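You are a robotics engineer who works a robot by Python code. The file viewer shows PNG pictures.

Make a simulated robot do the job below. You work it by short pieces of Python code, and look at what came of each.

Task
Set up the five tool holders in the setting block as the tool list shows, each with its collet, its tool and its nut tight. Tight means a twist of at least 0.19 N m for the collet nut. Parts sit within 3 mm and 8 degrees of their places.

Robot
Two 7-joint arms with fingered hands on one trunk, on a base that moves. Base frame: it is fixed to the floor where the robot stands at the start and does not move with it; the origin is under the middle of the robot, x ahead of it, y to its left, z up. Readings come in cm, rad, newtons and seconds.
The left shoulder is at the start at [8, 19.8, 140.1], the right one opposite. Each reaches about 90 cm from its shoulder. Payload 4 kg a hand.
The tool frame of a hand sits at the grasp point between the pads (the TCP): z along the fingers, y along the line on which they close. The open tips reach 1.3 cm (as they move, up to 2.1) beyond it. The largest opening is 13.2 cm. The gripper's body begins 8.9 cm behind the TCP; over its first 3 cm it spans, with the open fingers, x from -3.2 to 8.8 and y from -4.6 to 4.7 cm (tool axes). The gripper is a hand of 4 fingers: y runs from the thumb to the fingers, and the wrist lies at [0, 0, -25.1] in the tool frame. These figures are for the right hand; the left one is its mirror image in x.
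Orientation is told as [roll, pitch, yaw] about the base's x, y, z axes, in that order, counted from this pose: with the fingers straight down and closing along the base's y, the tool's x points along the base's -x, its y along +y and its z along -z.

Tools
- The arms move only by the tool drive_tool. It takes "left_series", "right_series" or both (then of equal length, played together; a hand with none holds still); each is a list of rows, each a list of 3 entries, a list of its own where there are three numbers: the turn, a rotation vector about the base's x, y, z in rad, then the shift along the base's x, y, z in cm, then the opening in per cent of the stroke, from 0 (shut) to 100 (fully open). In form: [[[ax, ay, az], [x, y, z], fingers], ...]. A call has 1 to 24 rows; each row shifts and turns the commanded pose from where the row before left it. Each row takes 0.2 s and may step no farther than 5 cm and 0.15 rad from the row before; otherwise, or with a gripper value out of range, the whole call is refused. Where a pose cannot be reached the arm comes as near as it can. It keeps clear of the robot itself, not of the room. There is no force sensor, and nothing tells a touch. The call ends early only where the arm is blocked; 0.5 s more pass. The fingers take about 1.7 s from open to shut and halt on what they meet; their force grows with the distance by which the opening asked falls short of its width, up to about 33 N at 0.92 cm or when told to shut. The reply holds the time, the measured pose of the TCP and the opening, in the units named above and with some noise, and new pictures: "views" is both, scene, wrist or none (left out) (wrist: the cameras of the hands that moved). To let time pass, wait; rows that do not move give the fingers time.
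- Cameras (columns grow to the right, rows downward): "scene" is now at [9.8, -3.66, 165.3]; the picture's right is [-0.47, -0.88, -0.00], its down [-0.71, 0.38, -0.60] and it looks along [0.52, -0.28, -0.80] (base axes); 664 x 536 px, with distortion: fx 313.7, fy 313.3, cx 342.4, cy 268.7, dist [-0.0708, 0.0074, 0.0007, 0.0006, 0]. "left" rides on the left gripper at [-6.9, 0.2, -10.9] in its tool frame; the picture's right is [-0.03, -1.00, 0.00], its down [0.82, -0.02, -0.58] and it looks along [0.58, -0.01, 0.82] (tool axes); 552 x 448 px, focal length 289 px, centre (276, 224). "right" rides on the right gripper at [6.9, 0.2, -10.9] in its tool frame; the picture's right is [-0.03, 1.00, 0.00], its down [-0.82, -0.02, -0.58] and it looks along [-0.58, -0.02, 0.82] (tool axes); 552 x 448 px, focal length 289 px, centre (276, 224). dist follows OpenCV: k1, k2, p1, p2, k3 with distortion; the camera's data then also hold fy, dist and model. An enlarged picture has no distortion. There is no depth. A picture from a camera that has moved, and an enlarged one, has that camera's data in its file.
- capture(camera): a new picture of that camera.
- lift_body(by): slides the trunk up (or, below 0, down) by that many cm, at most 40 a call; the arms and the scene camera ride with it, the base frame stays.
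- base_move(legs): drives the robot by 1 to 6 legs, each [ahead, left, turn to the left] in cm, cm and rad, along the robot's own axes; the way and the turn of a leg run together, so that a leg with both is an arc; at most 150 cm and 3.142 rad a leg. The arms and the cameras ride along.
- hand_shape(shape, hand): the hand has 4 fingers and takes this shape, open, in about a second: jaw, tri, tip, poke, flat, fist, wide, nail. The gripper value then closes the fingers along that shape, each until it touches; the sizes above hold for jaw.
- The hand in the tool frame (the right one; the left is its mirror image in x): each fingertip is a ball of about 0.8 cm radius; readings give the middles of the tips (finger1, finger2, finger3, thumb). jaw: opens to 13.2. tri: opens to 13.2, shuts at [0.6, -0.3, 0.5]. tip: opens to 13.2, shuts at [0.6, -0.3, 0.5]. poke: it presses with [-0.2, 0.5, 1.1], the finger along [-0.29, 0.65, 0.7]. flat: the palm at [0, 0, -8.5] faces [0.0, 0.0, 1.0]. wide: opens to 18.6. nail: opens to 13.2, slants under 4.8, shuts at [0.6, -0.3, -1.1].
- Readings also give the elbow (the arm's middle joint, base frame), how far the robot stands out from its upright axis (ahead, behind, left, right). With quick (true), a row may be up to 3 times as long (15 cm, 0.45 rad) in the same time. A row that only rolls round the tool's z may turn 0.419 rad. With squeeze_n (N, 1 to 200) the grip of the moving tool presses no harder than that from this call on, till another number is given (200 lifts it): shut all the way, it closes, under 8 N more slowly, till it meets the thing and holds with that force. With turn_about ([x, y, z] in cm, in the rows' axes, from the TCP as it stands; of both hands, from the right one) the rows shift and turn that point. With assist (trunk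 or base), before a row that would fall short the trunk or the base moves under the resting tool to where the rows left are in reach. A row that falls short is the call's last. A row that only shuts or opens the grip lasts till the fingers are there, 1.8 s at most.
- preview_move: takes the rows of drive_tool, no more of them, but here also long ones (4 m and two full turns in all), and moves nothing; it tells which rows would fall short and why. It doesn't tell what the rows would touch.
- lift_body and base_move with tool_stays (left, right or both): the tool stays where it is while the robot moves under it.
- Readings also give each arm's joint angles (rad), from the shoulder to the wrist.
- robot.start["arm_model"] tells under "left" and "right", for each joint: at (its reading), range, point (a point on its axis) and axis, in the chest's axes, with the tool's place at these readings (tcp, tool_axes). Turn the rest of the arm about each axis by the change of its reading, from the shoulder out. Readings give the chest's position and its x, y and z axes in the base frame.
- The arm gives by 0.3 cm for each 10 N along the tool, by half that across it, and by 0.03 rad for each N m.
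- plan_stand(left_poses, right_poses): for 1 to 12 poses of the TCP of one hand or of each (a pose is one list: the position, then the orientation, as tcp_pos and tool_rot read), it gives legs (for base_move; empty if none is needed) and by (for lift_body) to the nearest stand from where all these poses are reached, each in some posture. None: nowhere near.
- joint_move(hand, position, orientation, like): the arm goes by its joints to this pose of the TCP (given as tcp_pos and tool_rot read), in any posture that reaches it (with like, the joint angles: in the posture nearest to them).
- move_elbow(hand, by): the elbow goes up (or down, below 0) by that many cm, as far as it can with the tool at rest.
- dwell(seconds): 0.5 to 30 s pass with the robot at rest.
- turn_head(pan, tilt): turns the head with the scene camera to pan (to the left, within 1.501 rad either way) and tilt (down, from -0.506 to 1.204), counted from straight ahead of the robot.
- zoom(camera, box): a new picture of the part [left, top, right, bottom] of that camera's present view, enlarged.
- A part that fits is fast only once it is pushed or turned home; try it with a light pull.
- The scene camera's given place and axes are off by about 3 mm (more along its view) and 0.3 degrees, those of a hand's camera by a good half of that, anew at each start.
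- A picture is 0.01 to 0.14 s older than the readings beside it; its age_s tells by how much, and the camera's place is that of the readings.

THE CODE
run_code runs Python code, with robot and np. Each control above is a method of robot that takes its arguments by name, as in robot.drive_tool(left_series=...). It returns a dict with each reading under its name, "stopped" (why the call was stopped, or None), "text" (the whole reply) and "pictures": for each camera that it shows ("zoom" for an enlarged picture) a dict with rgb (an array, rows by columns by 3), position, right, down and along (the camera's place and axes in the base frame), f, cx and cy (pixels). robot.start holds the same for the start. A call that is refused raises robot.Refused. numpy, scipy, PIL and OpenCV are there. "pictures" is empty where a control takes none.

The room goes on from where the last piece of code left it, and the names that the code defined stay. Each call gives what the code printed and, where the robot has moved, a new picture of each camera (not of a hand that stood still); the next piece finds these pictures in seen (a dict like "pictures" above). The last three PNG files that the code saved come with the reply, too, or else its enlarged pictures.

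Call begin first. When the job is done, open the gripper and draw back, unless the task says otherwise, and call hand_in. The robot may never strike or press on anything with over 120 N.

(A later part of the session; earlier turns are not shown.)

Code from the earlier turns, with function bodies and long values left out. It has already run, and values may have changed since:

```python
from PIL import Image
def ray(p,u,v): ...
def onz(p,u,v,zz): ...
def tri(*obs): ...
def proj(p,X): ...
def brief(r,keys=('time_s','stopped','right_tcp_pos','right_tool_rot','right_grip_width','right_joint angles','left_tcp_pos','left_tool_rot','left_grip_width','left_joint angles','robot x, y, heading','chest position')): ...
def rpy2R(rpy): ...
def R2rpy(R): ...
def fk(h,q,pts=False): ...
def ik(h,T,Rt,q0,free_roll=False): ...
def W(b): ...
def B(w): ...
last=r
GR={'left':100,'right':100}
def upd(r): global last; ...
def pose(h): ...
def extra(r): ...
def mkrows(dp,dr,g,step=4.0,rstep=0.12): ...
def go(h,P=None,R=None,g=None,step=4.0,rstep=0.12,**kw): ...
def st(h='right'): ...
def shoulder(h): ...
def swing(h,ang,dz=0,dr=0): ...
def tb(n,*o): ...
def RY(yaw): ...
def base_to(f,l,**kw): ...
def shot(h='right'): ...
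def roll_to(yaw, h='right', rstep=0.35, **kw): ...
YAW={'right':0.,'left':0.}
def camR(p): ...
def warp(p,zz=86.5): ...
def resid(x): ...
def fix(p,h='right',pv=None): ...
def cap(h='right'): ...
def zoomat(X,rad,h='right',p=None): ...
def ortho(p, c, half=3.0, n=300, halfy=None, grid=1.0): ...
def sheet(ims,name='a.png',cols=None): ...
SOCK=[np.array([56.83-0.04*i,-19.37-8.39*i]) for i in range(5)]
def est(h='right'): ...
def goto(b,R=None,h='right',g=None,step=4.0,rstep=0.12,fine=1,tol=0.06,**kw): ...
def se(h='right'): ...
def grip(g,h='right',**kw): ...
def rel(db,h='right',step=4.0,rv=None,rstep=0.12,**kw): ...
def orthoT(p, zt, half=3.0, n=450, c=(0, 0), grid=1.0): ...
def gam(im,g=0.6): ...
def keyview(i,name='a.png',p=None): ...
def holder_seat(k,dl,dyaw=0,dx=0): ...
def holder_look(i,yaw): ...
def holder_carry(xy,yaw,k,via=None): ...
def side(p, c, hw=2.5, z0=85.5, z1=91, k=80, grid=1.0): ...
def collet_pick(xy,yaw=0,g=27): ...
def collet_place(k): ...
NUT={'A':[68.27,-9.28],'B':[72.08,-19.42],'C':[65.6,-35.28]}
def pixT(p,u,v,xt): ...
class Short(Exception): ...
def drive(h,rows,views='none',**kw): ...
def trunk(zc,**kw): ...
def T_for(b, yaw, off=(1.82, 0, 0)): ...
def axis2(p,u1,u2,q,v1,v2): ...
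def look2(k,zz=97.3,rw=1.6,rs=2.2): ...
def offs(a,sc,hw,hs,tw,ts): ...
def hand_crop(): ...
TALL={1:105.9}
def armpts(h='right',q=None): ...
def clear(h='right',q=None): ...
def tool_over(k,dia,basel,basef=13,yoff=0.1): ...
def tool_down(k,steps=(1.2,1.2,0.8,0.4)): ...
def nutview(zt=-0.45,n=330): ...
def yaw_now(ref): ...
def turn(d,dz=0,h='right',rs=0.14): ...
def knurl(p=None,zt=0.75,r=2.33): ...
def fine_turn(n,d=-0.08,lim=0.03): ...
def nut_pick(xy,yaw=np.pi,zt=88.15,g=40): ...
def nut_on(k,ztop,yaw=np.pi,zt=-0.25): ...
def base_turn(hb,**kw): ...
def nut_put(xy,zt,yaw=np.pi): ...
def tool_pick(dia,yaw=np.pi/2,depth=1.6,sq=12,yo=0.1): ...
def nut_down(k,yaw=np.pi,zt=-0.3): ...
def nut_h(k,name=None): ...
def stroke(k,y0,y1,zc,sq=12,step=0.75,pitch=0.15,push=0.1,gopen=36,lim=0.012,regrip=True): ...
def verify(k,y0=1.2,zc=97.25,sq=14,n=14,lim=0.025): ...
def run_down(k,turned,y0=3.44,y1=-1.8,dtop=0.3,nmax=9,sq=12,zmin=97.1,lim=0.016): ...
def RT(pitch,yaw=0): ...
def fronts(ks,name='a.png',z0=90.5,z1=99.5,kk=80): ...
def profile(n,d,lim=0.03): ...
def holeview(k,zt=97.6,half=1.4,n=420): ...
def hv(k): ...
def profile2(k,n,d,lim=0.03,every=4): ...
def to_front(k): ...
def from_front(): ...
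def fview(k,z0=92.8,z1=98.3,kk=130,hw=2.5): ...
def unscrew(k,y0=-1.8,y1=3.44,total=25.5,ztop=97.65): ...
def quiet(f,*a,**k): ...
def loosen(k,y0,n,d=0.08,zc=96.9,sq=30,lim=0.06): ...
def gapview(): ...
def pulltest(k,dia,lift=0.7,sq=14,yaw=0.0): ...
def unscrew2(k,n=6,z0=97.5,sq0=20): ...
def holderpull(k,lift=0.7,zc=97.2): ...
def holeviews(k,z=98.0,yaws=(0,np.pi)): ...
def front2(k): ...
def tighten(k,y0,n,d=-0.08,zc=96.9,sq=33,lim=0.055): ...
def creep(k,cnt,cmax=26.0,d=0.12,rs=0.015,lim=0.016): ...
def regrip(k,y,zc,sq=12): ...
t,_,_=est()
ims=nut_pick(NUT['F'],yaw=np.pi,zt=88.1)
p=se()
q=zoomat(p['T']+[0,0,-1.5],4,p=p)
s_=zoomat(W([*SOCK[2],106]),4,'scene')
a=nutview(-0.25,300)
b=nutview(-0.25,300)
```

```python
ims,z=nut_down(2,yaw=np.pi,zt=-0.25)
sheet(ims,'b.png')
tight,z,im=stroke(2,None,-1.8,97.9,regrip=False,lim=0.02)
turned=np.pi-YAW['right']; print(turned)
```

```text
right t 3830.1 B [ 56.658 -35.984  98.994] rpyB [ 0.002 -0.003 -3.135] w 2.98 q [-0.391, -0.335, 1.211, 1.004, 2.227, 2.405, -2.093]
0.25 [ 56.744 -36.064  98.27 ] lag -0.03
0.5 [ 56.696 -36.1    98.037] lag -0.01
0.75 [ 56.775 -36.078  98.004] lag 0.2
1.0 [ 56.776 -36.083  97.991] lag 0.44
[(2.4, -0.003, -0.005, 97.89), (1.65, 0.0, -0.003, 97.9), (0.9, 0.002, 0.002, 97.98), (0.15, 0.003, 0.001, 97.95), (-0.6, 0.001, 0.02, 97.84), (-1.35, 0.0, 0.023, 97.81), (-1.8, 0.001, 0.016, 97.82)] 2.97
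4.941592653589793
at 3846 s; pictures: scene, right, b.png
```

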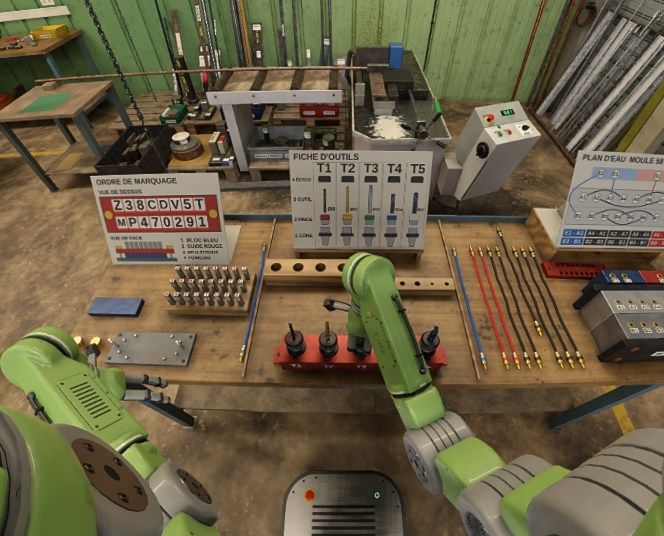

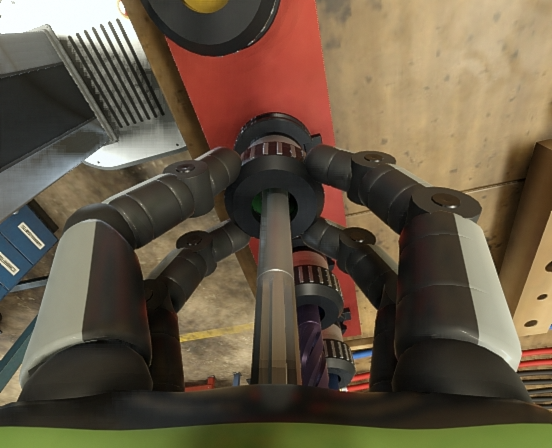

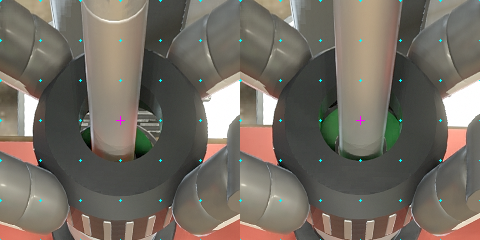

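```python
turned=run_down(2,turned,dtop=0.25,nmax=4,zmin=97.68,lim=0.016)
```

```text
grip 4.76 [[1.82, 3.13, 0.53], [-1.86, 3.17, 0.51], [-1.84, -3.21, 0.45], [1.91, -3.2, 0.5]]
[(2.69, 0.004, -0.006, 97.84), (1.94, 0.005, -0.015, 97.74), (1.19, 0.003, -0.024, 97.81), (0.44, 0.002, -0.005, 97.74), (-0.31, 0.004, 0.006, 97.78), (-1.06, 0.004, -0.004, 97.76), (-1.8, 0.007, -0.0, 97.77)] 2.87
turned 10.2
grip 4.7 [[1.82, 3.17, 0.47], [-1.74, 3.2, 0.55], [-1.76, -3.12, 0.64], [1.81, -3.09, 0.49]]
[(2.69, -0.004, 0.002, 97.64), (1.94, -0.009, 0.0, 97.65), (1.19, -0.01, -0.002, 97.54), (0.44, -0.004, -0.004, 97.63), (-0.31, -0.002, -0.002, 97.64), (-1.06, -0.002, -0.007, 97.53), (-1.8, -0.002, -0.005, 97.5)] 2.71
turned 15.4
grip 4.75 [[1.79, 3.23, 0.46], [-1.82, 3.07, 0.52], [-1.85, -3.21, 0.59], [1.86, -3.17, 0.59]]
[(2.69, 0.003, 0.007, 97.58), (1.94, -0.0, -0.006, 97.49), (1.19, 0.005, -0.009, 97.51), (0.44, 0.003, 0.002, 97.55), (-0.31, 0.006, 0.01, 97.54), (-1.06, 0.004, 0.019, 97.61), (-1.8, 0.002, 0.025, 97.44)] 2.73
turned 20.7
grip 4.82 [[1.78, 3.07, 0.46], [-1.8, 3.23, 0.51], [-1.79, -3.17, 0.47], [1.78, -3.18, 0.53]]
[(2.69, -0.004, 0.033, 97.48), (1.94, -0.003, 0.031, 97.42), (1.19, -0.005, 0.028, 97.52), (0.44, -0.002, 0.022, 97.48), (-0.31, -0.003, 0.036, 97.34), (-0.5, -0.005, 0.026, 97.45)] 2.78
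[(-0.65, 0.006, 0.0, 97.38), (-0.8, 0.002, -0.001, 97.42), (-0.95, 0.003, -0.001, 97.41), (-1.1, 0.001, 0.004, 97.48), (-1.25, 0.006, 0.004, 97.44), (-1.4, 0.001, 0.005, 97.42), (-1.55, 0.007, 0.004, 97.44), (-1.7, 0.003, -0.0, 97.34), (-1.8, -0.001, 0.004, 97.33)] 2.86
turned 25.9
at 3952 s; pictures: scene, right, a.png
```

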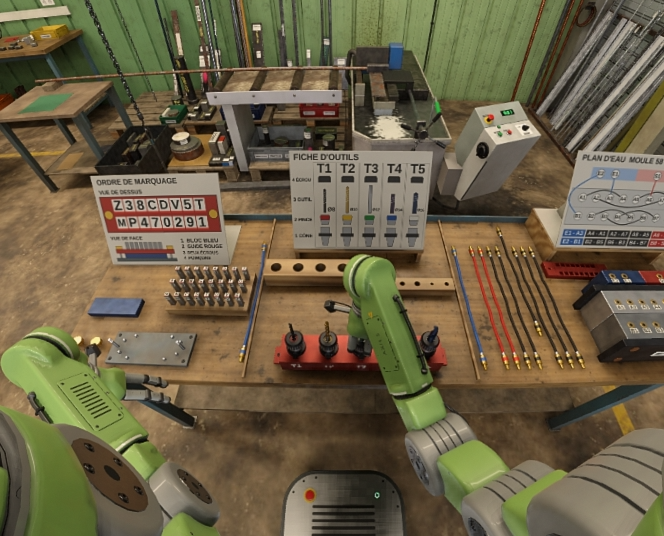

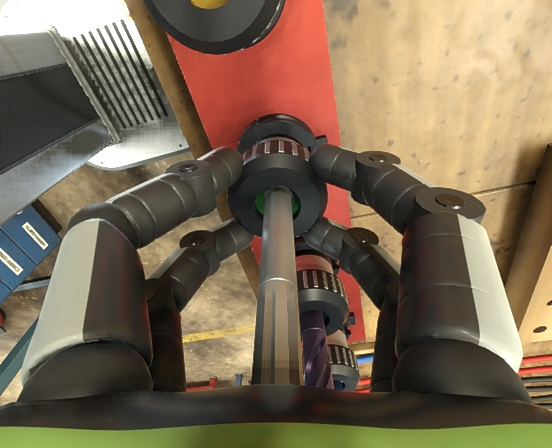

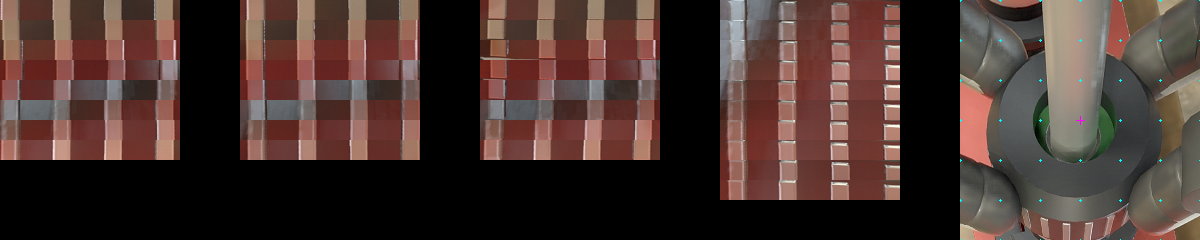

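```python
def snap3(k=2):
    quiet(grip,40); rel([0,0,0.7]); turn(0-YAW['right']); goto([*SOCK[k],98.3],RY(0)); YAW['right']=0
    p=cap(); q=zoomat(W([*SOCK[k],97.4]),1.5,p=p); a=gam(q['rgb'],.55)
    goto([*SOCK[k],108.3],RY(0),step=2); p=cap(); q=zoomat(W([*SOCK[k],106.4]),1.2,p=p); b=gam(ortho(q,[*SOCK[k],106.4],1.0,448,grid=.5),.8)
    q=zoomat(W([*SOCK[k],95]),3.3,p=p); c=gam(q['rgb'],.6)
    goto([*SOCK[k],99],RY(0),step=2,fine=0)
    return np.hstack([a,b,c])
S0=snap3(); cnt=25.8
regrip(2,2.0,97.6,16); turn(-1.4,-0.03); cnt+=1.4
profile(7,-0.18,lim=0.025); cnt+=(0.6-YAW['right']); print(cnt)
S1=snap3()
Image.fromarray(np.vstack([S0,S1])).save('a.png')
```

```text
[(0.42, 0.001, -0.01), (0.24, 0.009, 0.002), (0.06, 0.007, 0.028), (-0.12, 0.019, 0.041), (-0.3, 0.017, 0.03), (-0.48, 0.022, 0.039), (-0.66, 0.018, 0.138)]
28.46
at 3984 s; pictures: scene, right, a.png
```

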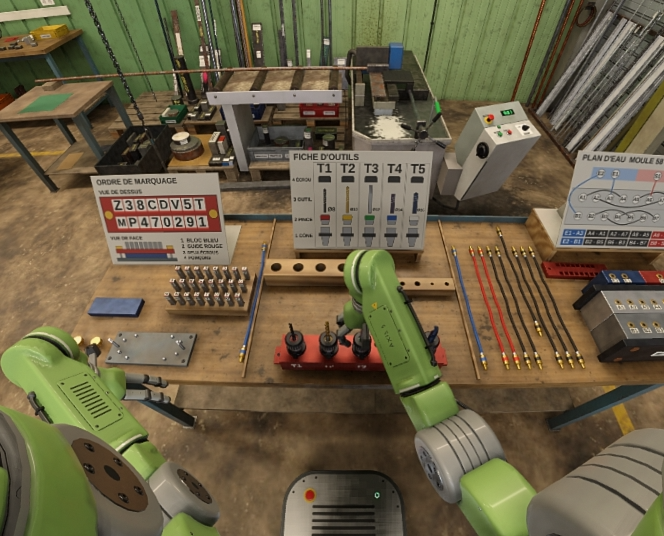

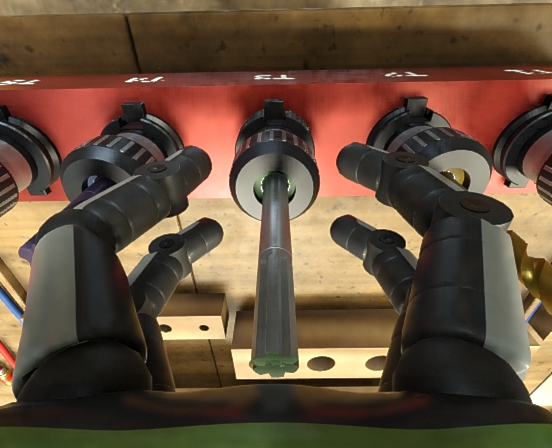

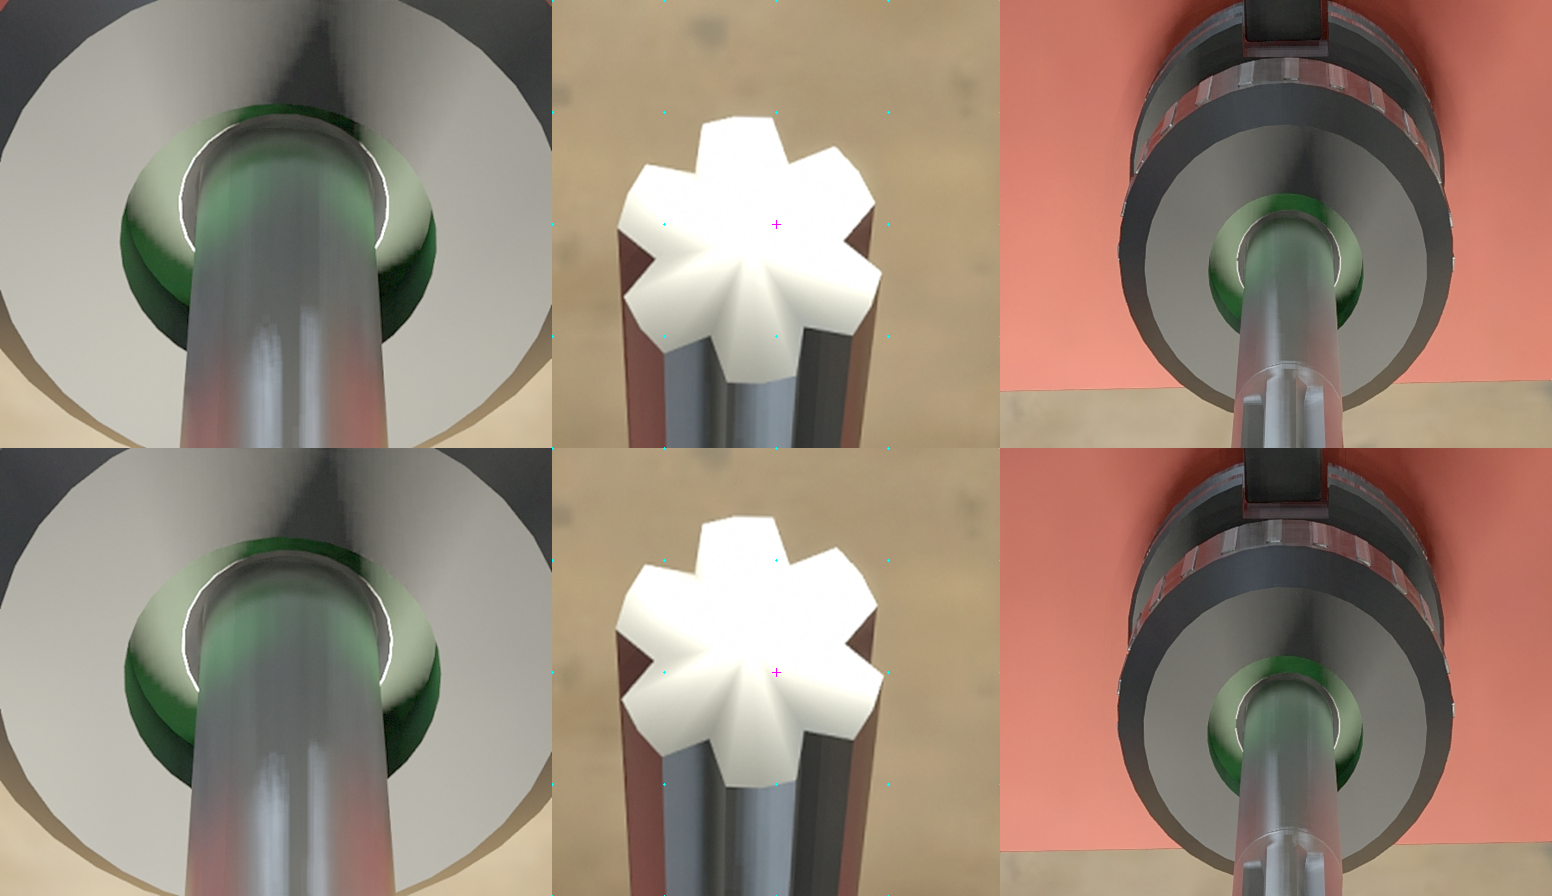

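```python
k=2
regrip(k,-1.8,97.55,20); turn(5.1,5.1*0.024+0.1); cnt=28.35-5.05
S2=snap3()
regrip(k,0,97.6,14); t,_,_=est(); print(B(t))
rel([0,0,0.75],step=0.15); t,_,_=est(); print(B(t))
grip(45); rel([0,0,-0.7])
S3=snap3()
Image.fromarray(np.vstack([S2,S3])).save('a.png')
```

```text
code65:5: RuntimeWarning: invalid value encountered in scalar divide
  n=int(np.ceil(abs(d)/rs)); r=drive(h,[[[0,0,d/n],[0,0,dz/n],GR[h]]]*n); YAW[h]+=d; return r
Traceback (most recent call last):
  File "code175", line 5, in <module>
    regrip(k,0,97.6,14); t,_,_=est(); print(B(t))
    ~~~~~~^^^^^^^^^^^^^
  File "code158", line 10, in regrip
    quiet(grip,36); turn(y-YAW['right']); goto([*SOCK[k],zc],RY(y)); YAW['right']=y
                    ~~~~^^^^^^^^^^^^^^^^
  File "code65", line 5, in turn
    n=int(np.ceil(abs(d)/rs)); r=drive(h,[[[0,0,d/n],[0,0,dz/n],GR[h]]]*n); YAW[h]+=d; return r
                                                          ~~^~
ZeroDivisionError: division by zero
at 4012 s; pictures: scene, right, 7953_zoom.png, 7959_zoom.png, 7960_zoom.png
```

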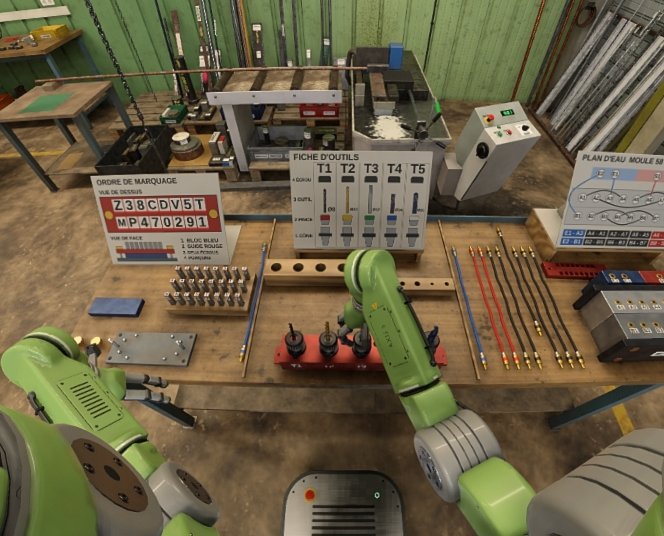

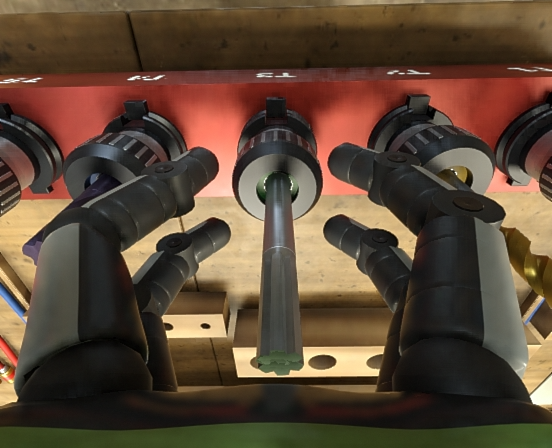

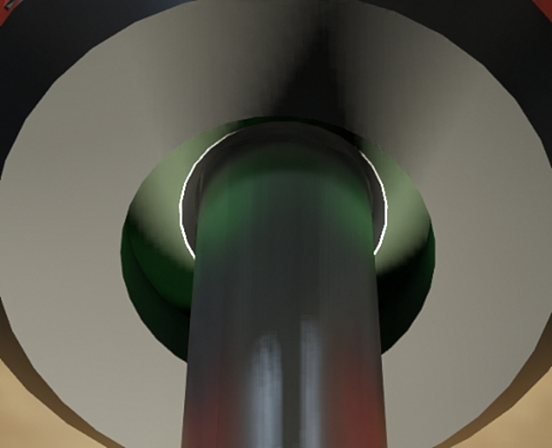

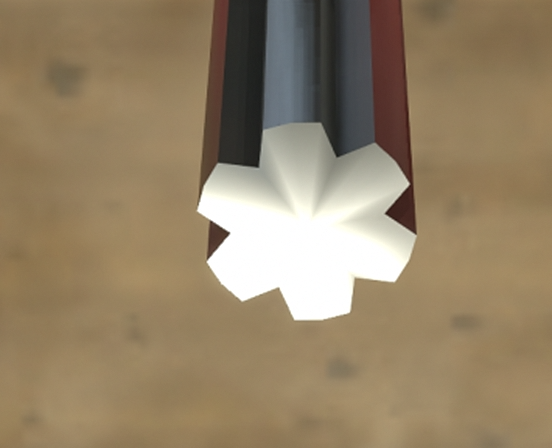

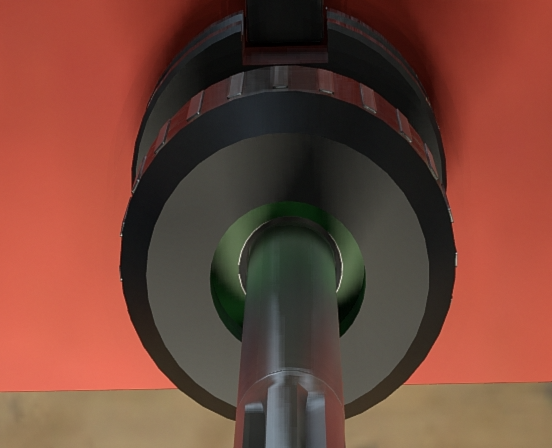

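```python
def turn(d,dz=0,h='right',rs=0.14):
    if abs(d)<1e-4: return None
    n=int(np.ceil(abs(d)/rs)); r=drive(h,[[[0,0,d/n],[0,0,dz/n],GR[h]]]*n); YAW[h]+=d; return r
k=2
regrip(k,0,97.6,14); t,_,_=est(); print(B(t))
rel([0,0,0.75],step=0.15); t,_,_=est(); print(B(t))
grip(45); rel([0,0,-0.7])
S3=snap3()
Image.fromarray(np.vstack([S2,S3])).save('a.png')
```

```text
[ 56.672 -36.171  97.483]
[ 56.76  -36.047  98.158]
grip 5.89 [[1.78, 3.74, 0.53], [-1.74, 3.7, 0.49], [-1.82, -3.79, 0.62], [1.77, -3.79, 0.45]]
at 4025 s; pictures: scene, right, a.png
```

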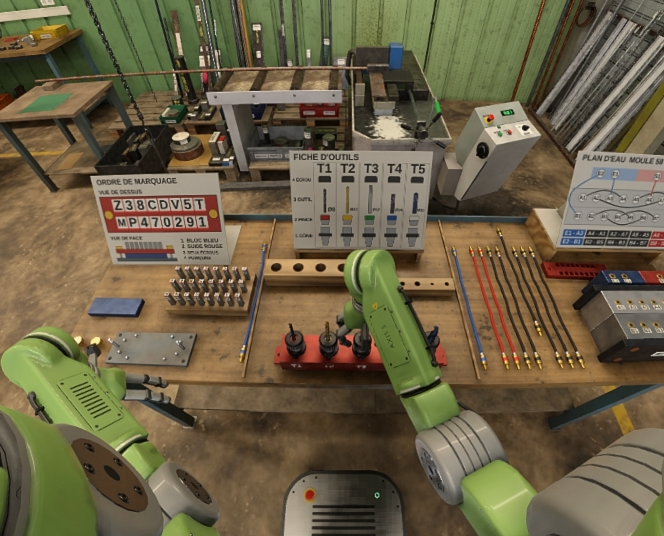

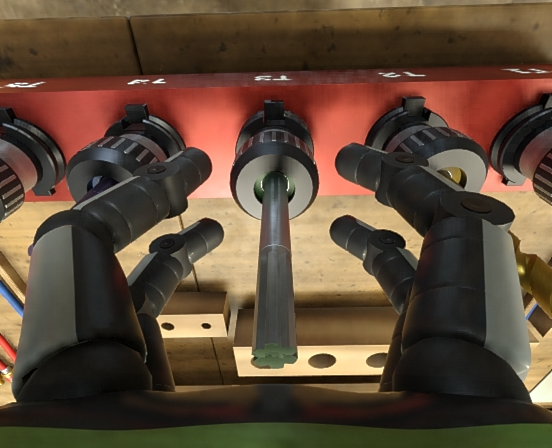

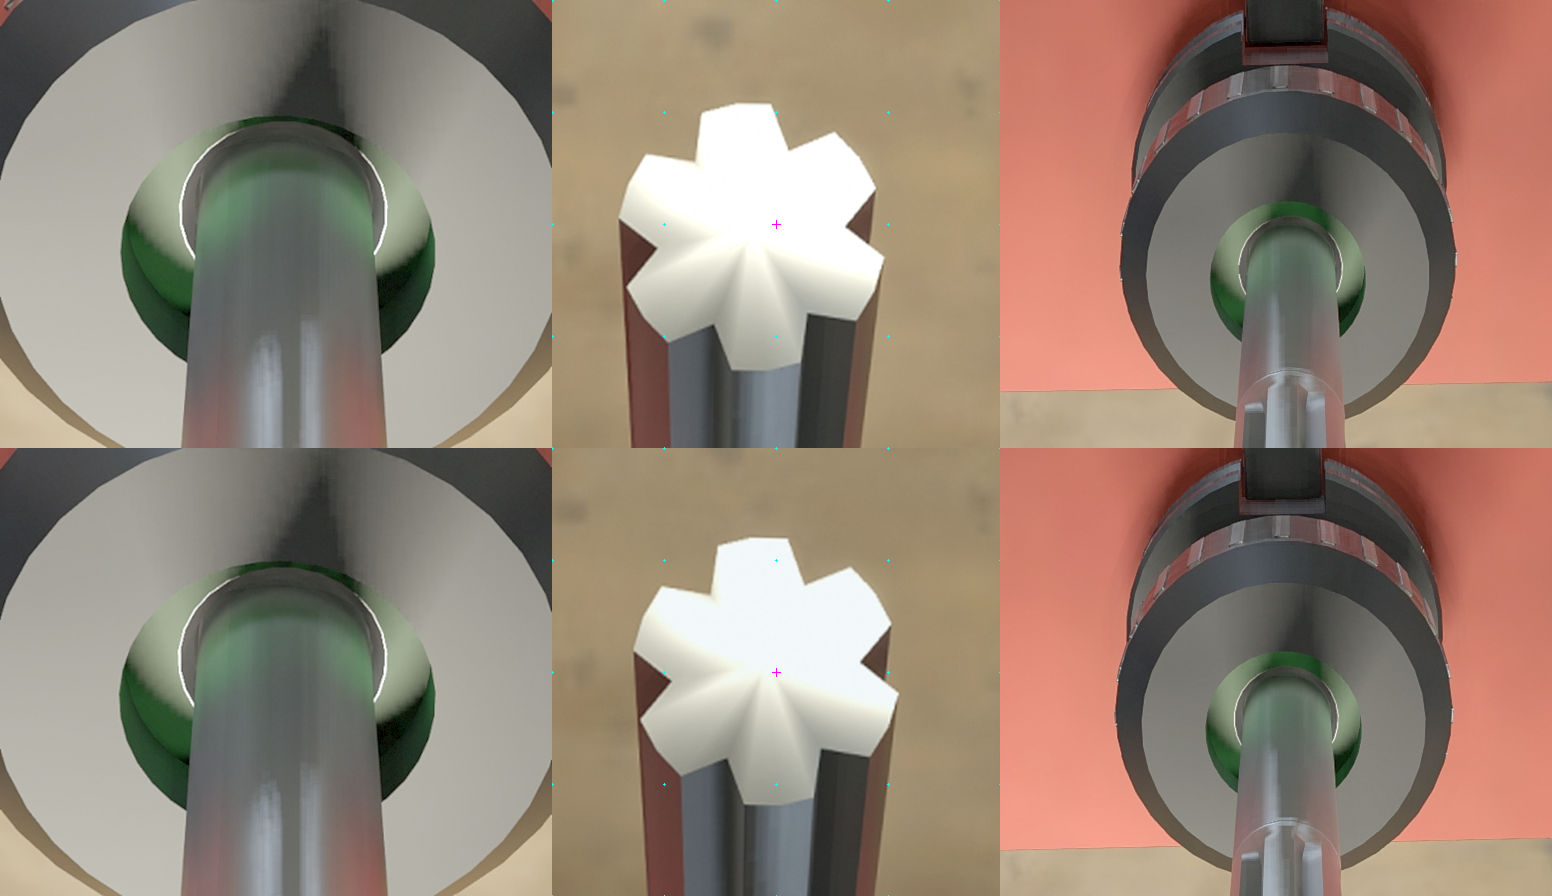

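```python
regrip(2,2.6,97.65); d=24.5-cnt; turn(-d,-d*0.024); cnt+=d
tight,cnt=creep(2,cnt,d=0.15,rs=0.14)
sheet([nutview(0,240)])
```

```text
[(24.65, -0.004, -0.004, 97.57), (24.8, 0.003, -0.004, 97.5), (24.95, 0.004, -0.005, 97.53), (25.1, -0.001, -0.003, 97.59), (25.25, -0.002, -0.003, 97.58), (25.4, -0.003, -0.002, 97.52), (25.55, 0.003, 0.002, 97.52), (25.7, 0.002, 0.006, 97.55), (25.85, -0.004, 0.008, 97.5), (26.0, 0.004, 0.011, 97.57), (26.15, -0.005, 0.008, 97.48)] False
at 4046 s; pictures: scene, right, a.png
```

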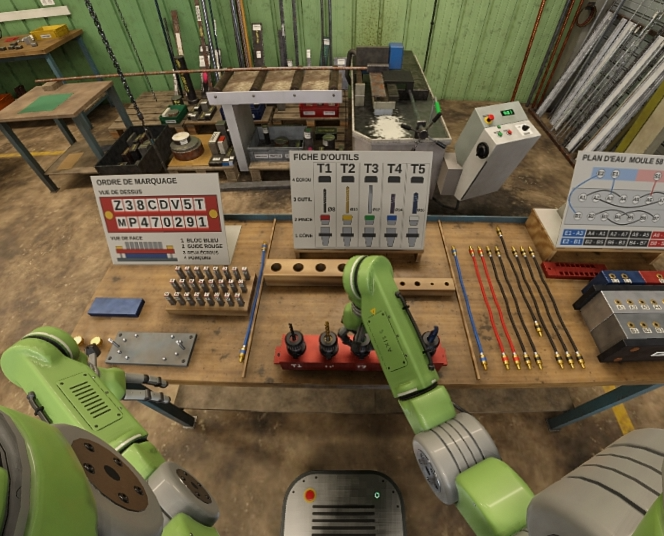

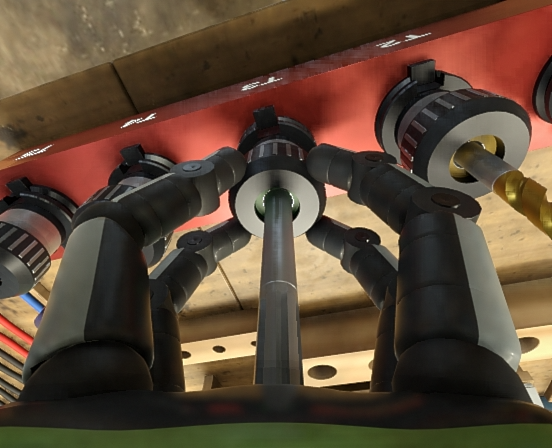

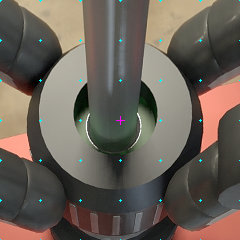

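```python
for i in range(3):
    regrip(2,-1.8,97.6); d=cnt-21.5; turn(d,d*0.024); cnt-=d
    regrip(2,3.4,97.72); d=24.7-cnt; turn(-d,-d*0.024); cnt+=d
    tight,cnt=creep(2,cnt,d=0.15,rs=0.14,cmax=25.8)
    if tight: break
sheet([nutview(0,240)])
```

```text
[(24.85, 0.005, 0.059, 97.99)] True
at 4072 s; pictures: scene, right, a.png
```

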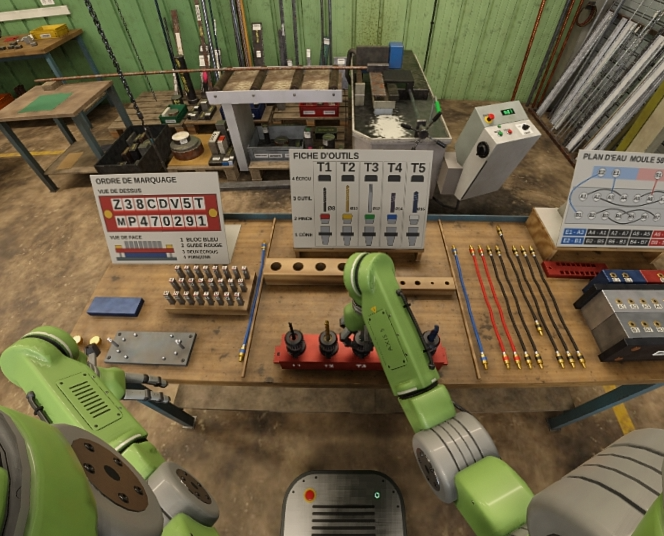

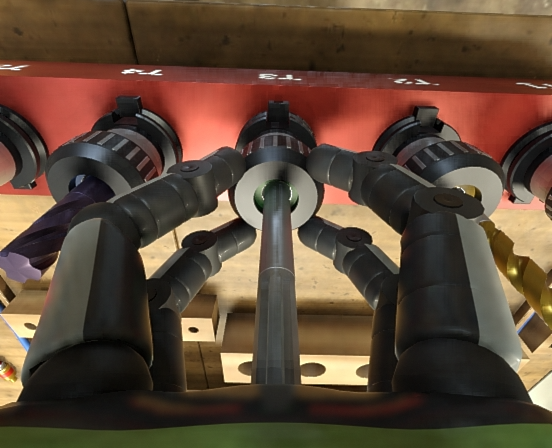

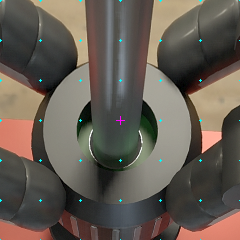

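```python
regrip(2,2.8,97.5); t,_,_=est(); print(B(t),last['right_fingertips'])
tight,cnt=creep(2,cnt,d=0.15,rs=0.14,cmax=28.5,lim=0.012)
sheet([nutview(0,240)])
```

```text
[ 56.776 -36.184  97.5  ] [[1.83, 2.25, 0.5], [-1.8, 2.2, 0.52], [-1.82, -2.08, 0.42], [1.9, -2.0, 0.42]]
[(25.0, 0.004, 0.016, 97.42), (25.15, 0.002, 0.015, 97.54), (25.3, 0.006, 0.012, 97.47), (25.45, 0.001, 0.016, 97.53), (25.6, 0.006, 0.016, 97.43), (25.75, 0.005, 0.019, 97.45), (25.9, 0.004, 0.017, 97.42), (26.05, 0.003, 0.017, 97.44), (26.2, 0.004, 0.015, 97.46), (26.35, 0.002, 0.015, 97.49), (26.5, -0.001, 0.02, 97.46), (26.65, 0.007, 0.03, 97.39), (26.8, 0.007, 0.027, 97.39), (26.95, 0.006, 0.034, 97.35), (27.1, 0.002, 0.041, 97.32), (27.25, 0.004, 0.051, 97.37), (27.4, 0.012, 0.05, 97.52), (27.55, 0.008, 0.055, 97.42), (27.7, 0.008, 0.07, 97.34), (27.85, 0.011, 0.089, 97.51), (28.0, 0.011, 0.104, 97.44), (28.15, 0.019, 0.117, 97.38)] True
at 4100 s; pictures: scene, right, left, a.png
```

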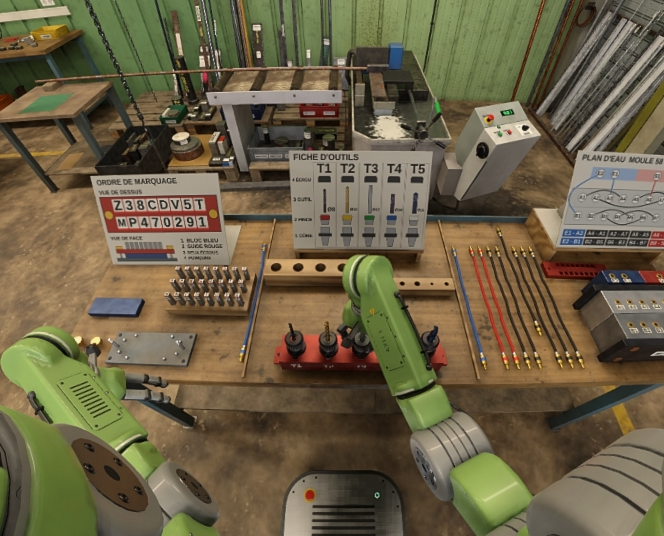

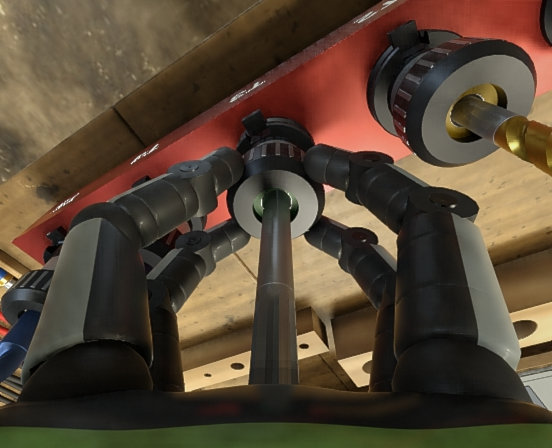

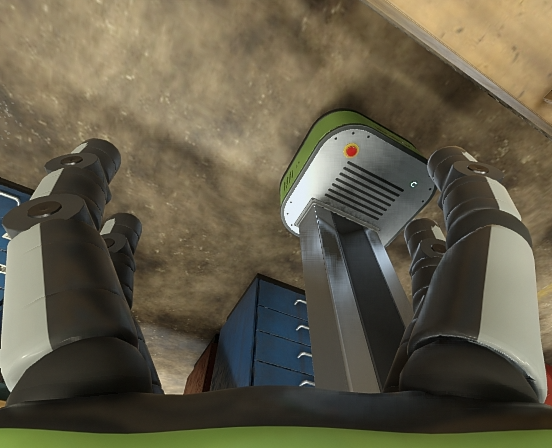

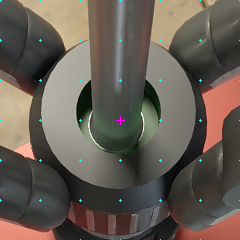

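```python
def wiggle(k=2,amp=0.45,sq=4):
    quiet(grip,36); rel([0,0,0.8]); turn(0-YAW['right']); rel([0,0,10],step=2)
    goto(T_for([*SOCK[k],108.3],0,(1.8,0.05,0)),RY(0),g=22)
    goto(T_for([*SOCK[k],105.2],0,(1.8,0.05,0)),RY(0),step=1.2)
    grip(0,squeeze_n=sq); upd(robot.dwell(seconds=0.5))
    ims=[]
    def z():
        p=cap(); q=zoomat(W([*SOCK[k],97.4]),1.3,p=p); return gam(ortho(q,[*SOCK[k],97.5],1.3,390,grid=5),.55)
    for d in (amp,-2*amp,2*amp,-amp):
        rel([0,d,0],step=0.12); ims.append(z()); t,_,_=est(); print(B(t),last['right_fingertips'][0],last['right_fingertips'][3])
    grip(22); rel([0,0,3.2],step=1.5); goto([*SOCK[k],108.4],RY(0),g=36,fine=0); goto([*SOCK[k],99],RY(0),fine=0,step=2)
    return np.hstack(ims)
W1=wiggle()
regrip(2,-1.0,97.5,16); turn(3.0,0.07); cnt-=2.95
W2=wiggle()
Image.fromarray(np.vstack([W1,W2])).save('a.png')
```

```text
grip 0.51 [[1.82, 1.44, 0.59], [-1.79, 0.48, 0.63], [-1.81, -0.99, 0.52], [1.7, -1.27, 0.61]]
[ 58.542 -35.826 105.315] [1.75, 1.18, 0.52] [1.85, -1.18, 0.49]
[ 58.463 -36.516 105.192] [1.77, 1.3, 0.52] [1.74, -1.07, 0.48]
[ 58.477 -35.739 105.25 ] [1.8, 1.2, 0.51] [1.77, -1.21, 0.54]
[ 58.469 -36.105 105.154] [1.8, 1.2, 0.51] [1.77, -1.21, 0.54]
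grip 2.75 [[1.82, 2.35, 0.46], [-1.77, 2.32, 0.63], [-1.85, -2.15, 0.54], [1.8, -2.27, 0.66]]


grip 0.61 [[1.83, 1.32, 0.42], [-1.78, 0.64, 0.6], [-1.77, -0.78, 0.54], [1.83, -1.45, 0.55]]
[ 58.664 -35.773 105.279] [1.75, 1.17, 0.53] [1.8, -1.24, 0.46]
[ 58.639 -36.671 105.179] [1.75, 1.17, 0.53] [1.8, -1.24, 0.46]
[ 58.608 -35.792 105.267] [1.75, 1.17, 0.53] [1.8, -1.24, 0.46]
[ 58.646 -36.269 105.305] [1.75, 1.17, 0.53] [1.8, -1.24, 0.46]
grip 2.85 [[1.86, 2.18, 0.53], [-1.79, 2.16, 0.53], [-1.76, -2.18, 0.46], [1.85, -2.25, 0.52]]
at 4153 s; pictures: scene, right, a.png
```

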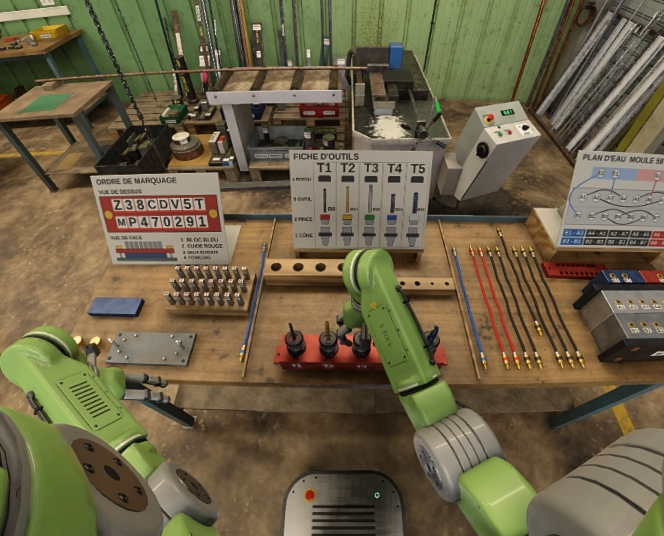

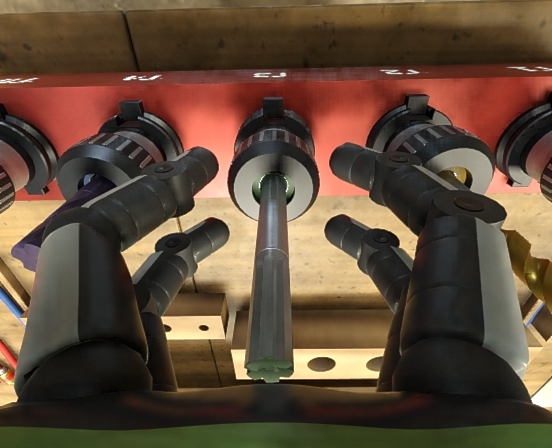

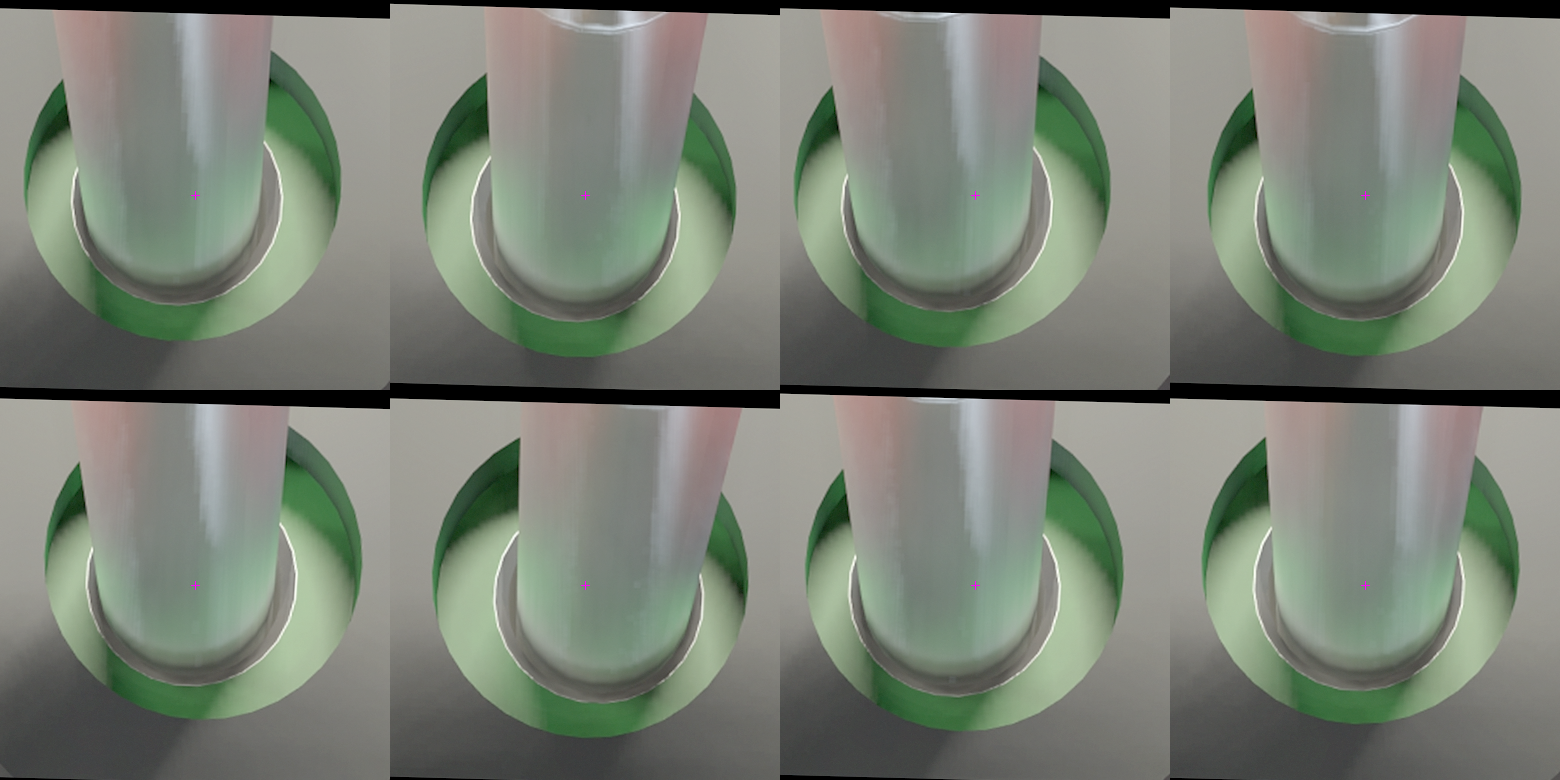

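```python
rel([0,0,10.3],step=2); se()
goto([50,SOCK[2][1],109.5],RT(0),fine=0,g=36)
to_front(0)
ims=[front2(k) for k in (0,1,3,4)]
Image.fromarray(np.vstack([np.hstack(ims[:2]),np.hstack(ims[2:])])).save('a.png')
```

```text
right t 4154.8 B [ 56.626 -36.15  109.038] rpyB [-0.003  0.     0.002] w 4.71 q [-0.387, -0.365, 1.529, 0.86, 1.958, 2.737, 0.782]
base [  2.5   -10.131   0.   ] 0.01200000000000001 143.05
base [  2.554 -10.218   0.   ] 0.01200000000000001 143.1
[ 33.217 -19.201  96.569]
base [  2.432 -19.299   0.   ] 0.014000000000000012 143.06
[ 33.197 -27.282  96.469]
base [  2.713 -35.372   0.   ] 0.006000000000000005 143.17
[ 33.079 -44.05   96.659]
base [  2.618 -44.582   0.   ] 0.009000000000000008 143.16
[ 33.044 -52.287  96.64 ]
at 4171 s; pictures: scene, right, left, a.png
```

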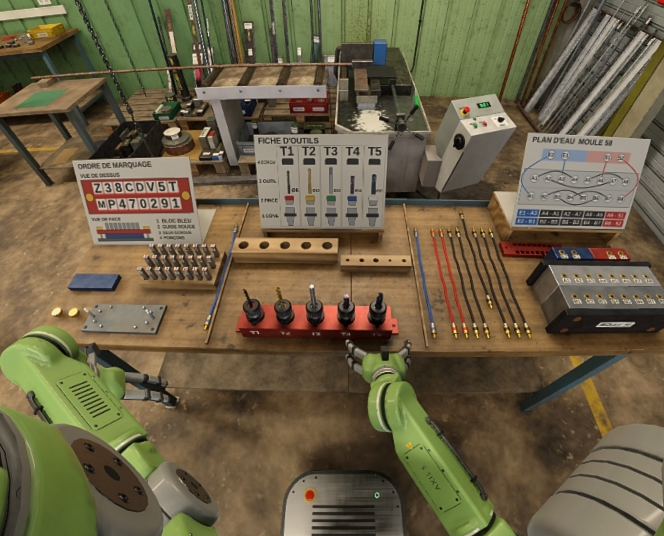

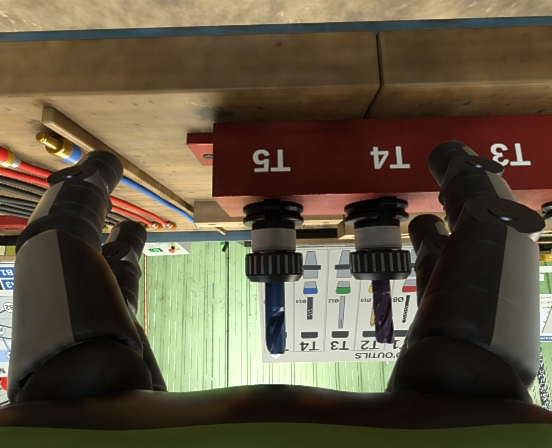

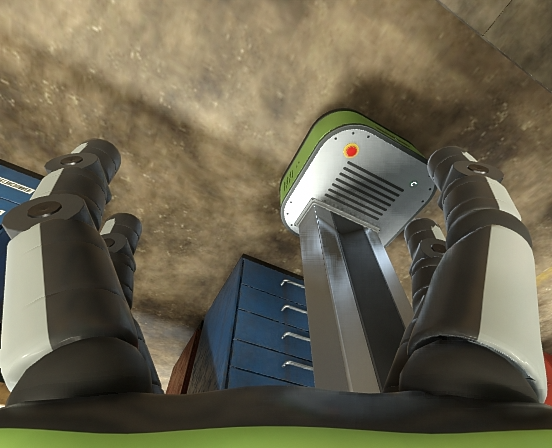

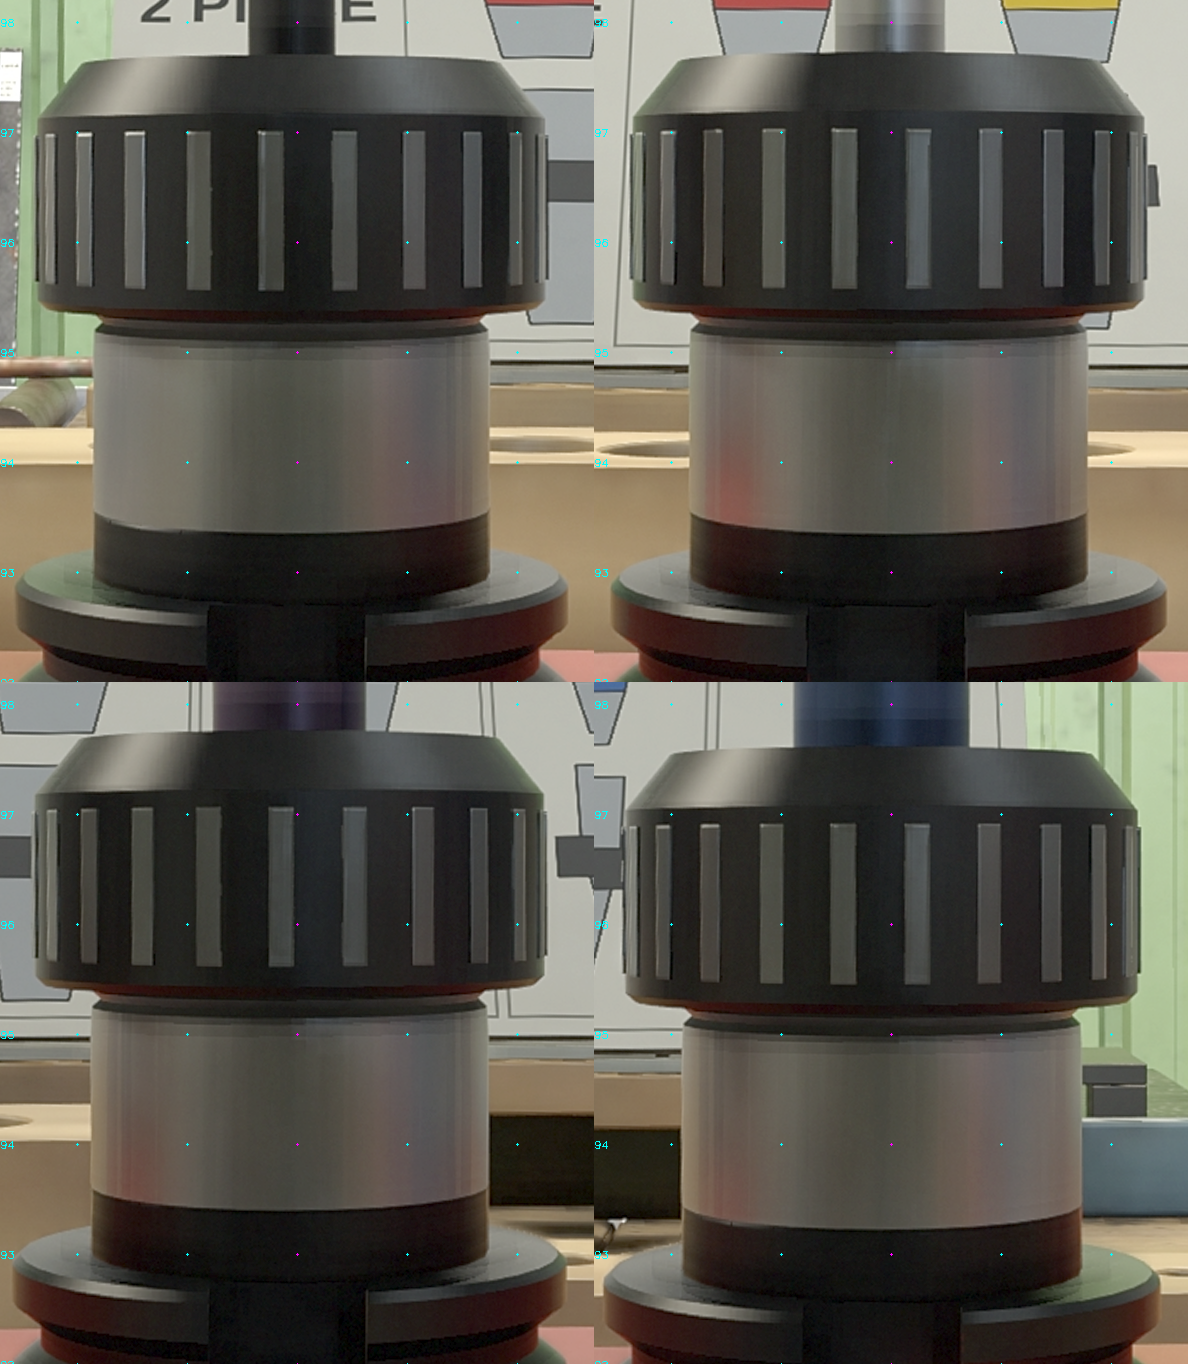

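```python
from_front(); goto([50,B(est()[0])[1],109.5],RT(0),fine=0); base_to(12.3,-32)
goto([*SOCK[2],109],RY(0),fine=0,g=36); goto([*SOCK[2],99],RY(0),fine=0,step=2); YAW['right']=0
def trial(k,cnt,load=0.0,rs=0.14,back=21.5,zc=97.5,sq=12):
    d=cnt-back; regrip(k,3.3-d,zc,sq); turn(d,d*0.024); cnt-=d
    if load: rel([0,0,load],step=0.1)
    d=24.6-cnt; turn(-d,-d*0.024); cnt+=d
    t,y0,_=yaw_now(YAW['right']); YAW['right']=y0; k0,_=knurl(); z0=t[2]
    turn(-0.9,-0.9*0.024,rs=rs); cnt+=0.9
    t,y,_=yaw_now(YAW['right']); k1,_=knurl(); l1=y-YAW['right']; s1=(k1-k0+np.pi/24)%(np.pi/12)-np.pi/24
    turn(-0.12); cnt+=0.12; t,y,_=yaw_now(YAW['right']); k2,_=knurl(); l2=y-YAW['right']; s2=(k2-k1+np.pi/24)%(np.pi/12)-np.pi/24
    ok=abs(s2)>0.04 or l2>0.013
    print('load',load,'rs',rs,'z',round(z0,2),round(t[2],2),'lag',round(l1,3),round(l2,3),'slip',round(s1,3),round(s2,3),'LOCK' if ok else 'free',round(cnt,2))
    return ok,cnt
for load,rs in ((0.2,0.14),(0.0,0.14),(0.2,0.05),(-0.15,0.14)):
    ok,cnt=trial(2,cnt,load,rs)
    if ok: break
sheet([nutview(0,240)])
```

```text
base [ 12.262 -32.012   0.   ] 0.008000000000000007 143.27

load 0.2 rs 0.14 z 97.4 97.96 lag 0.012 0.013 slip -0.027 0.061 LOCK 25.62
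at 4200 s; pictures: scene, right, left, a.png
```

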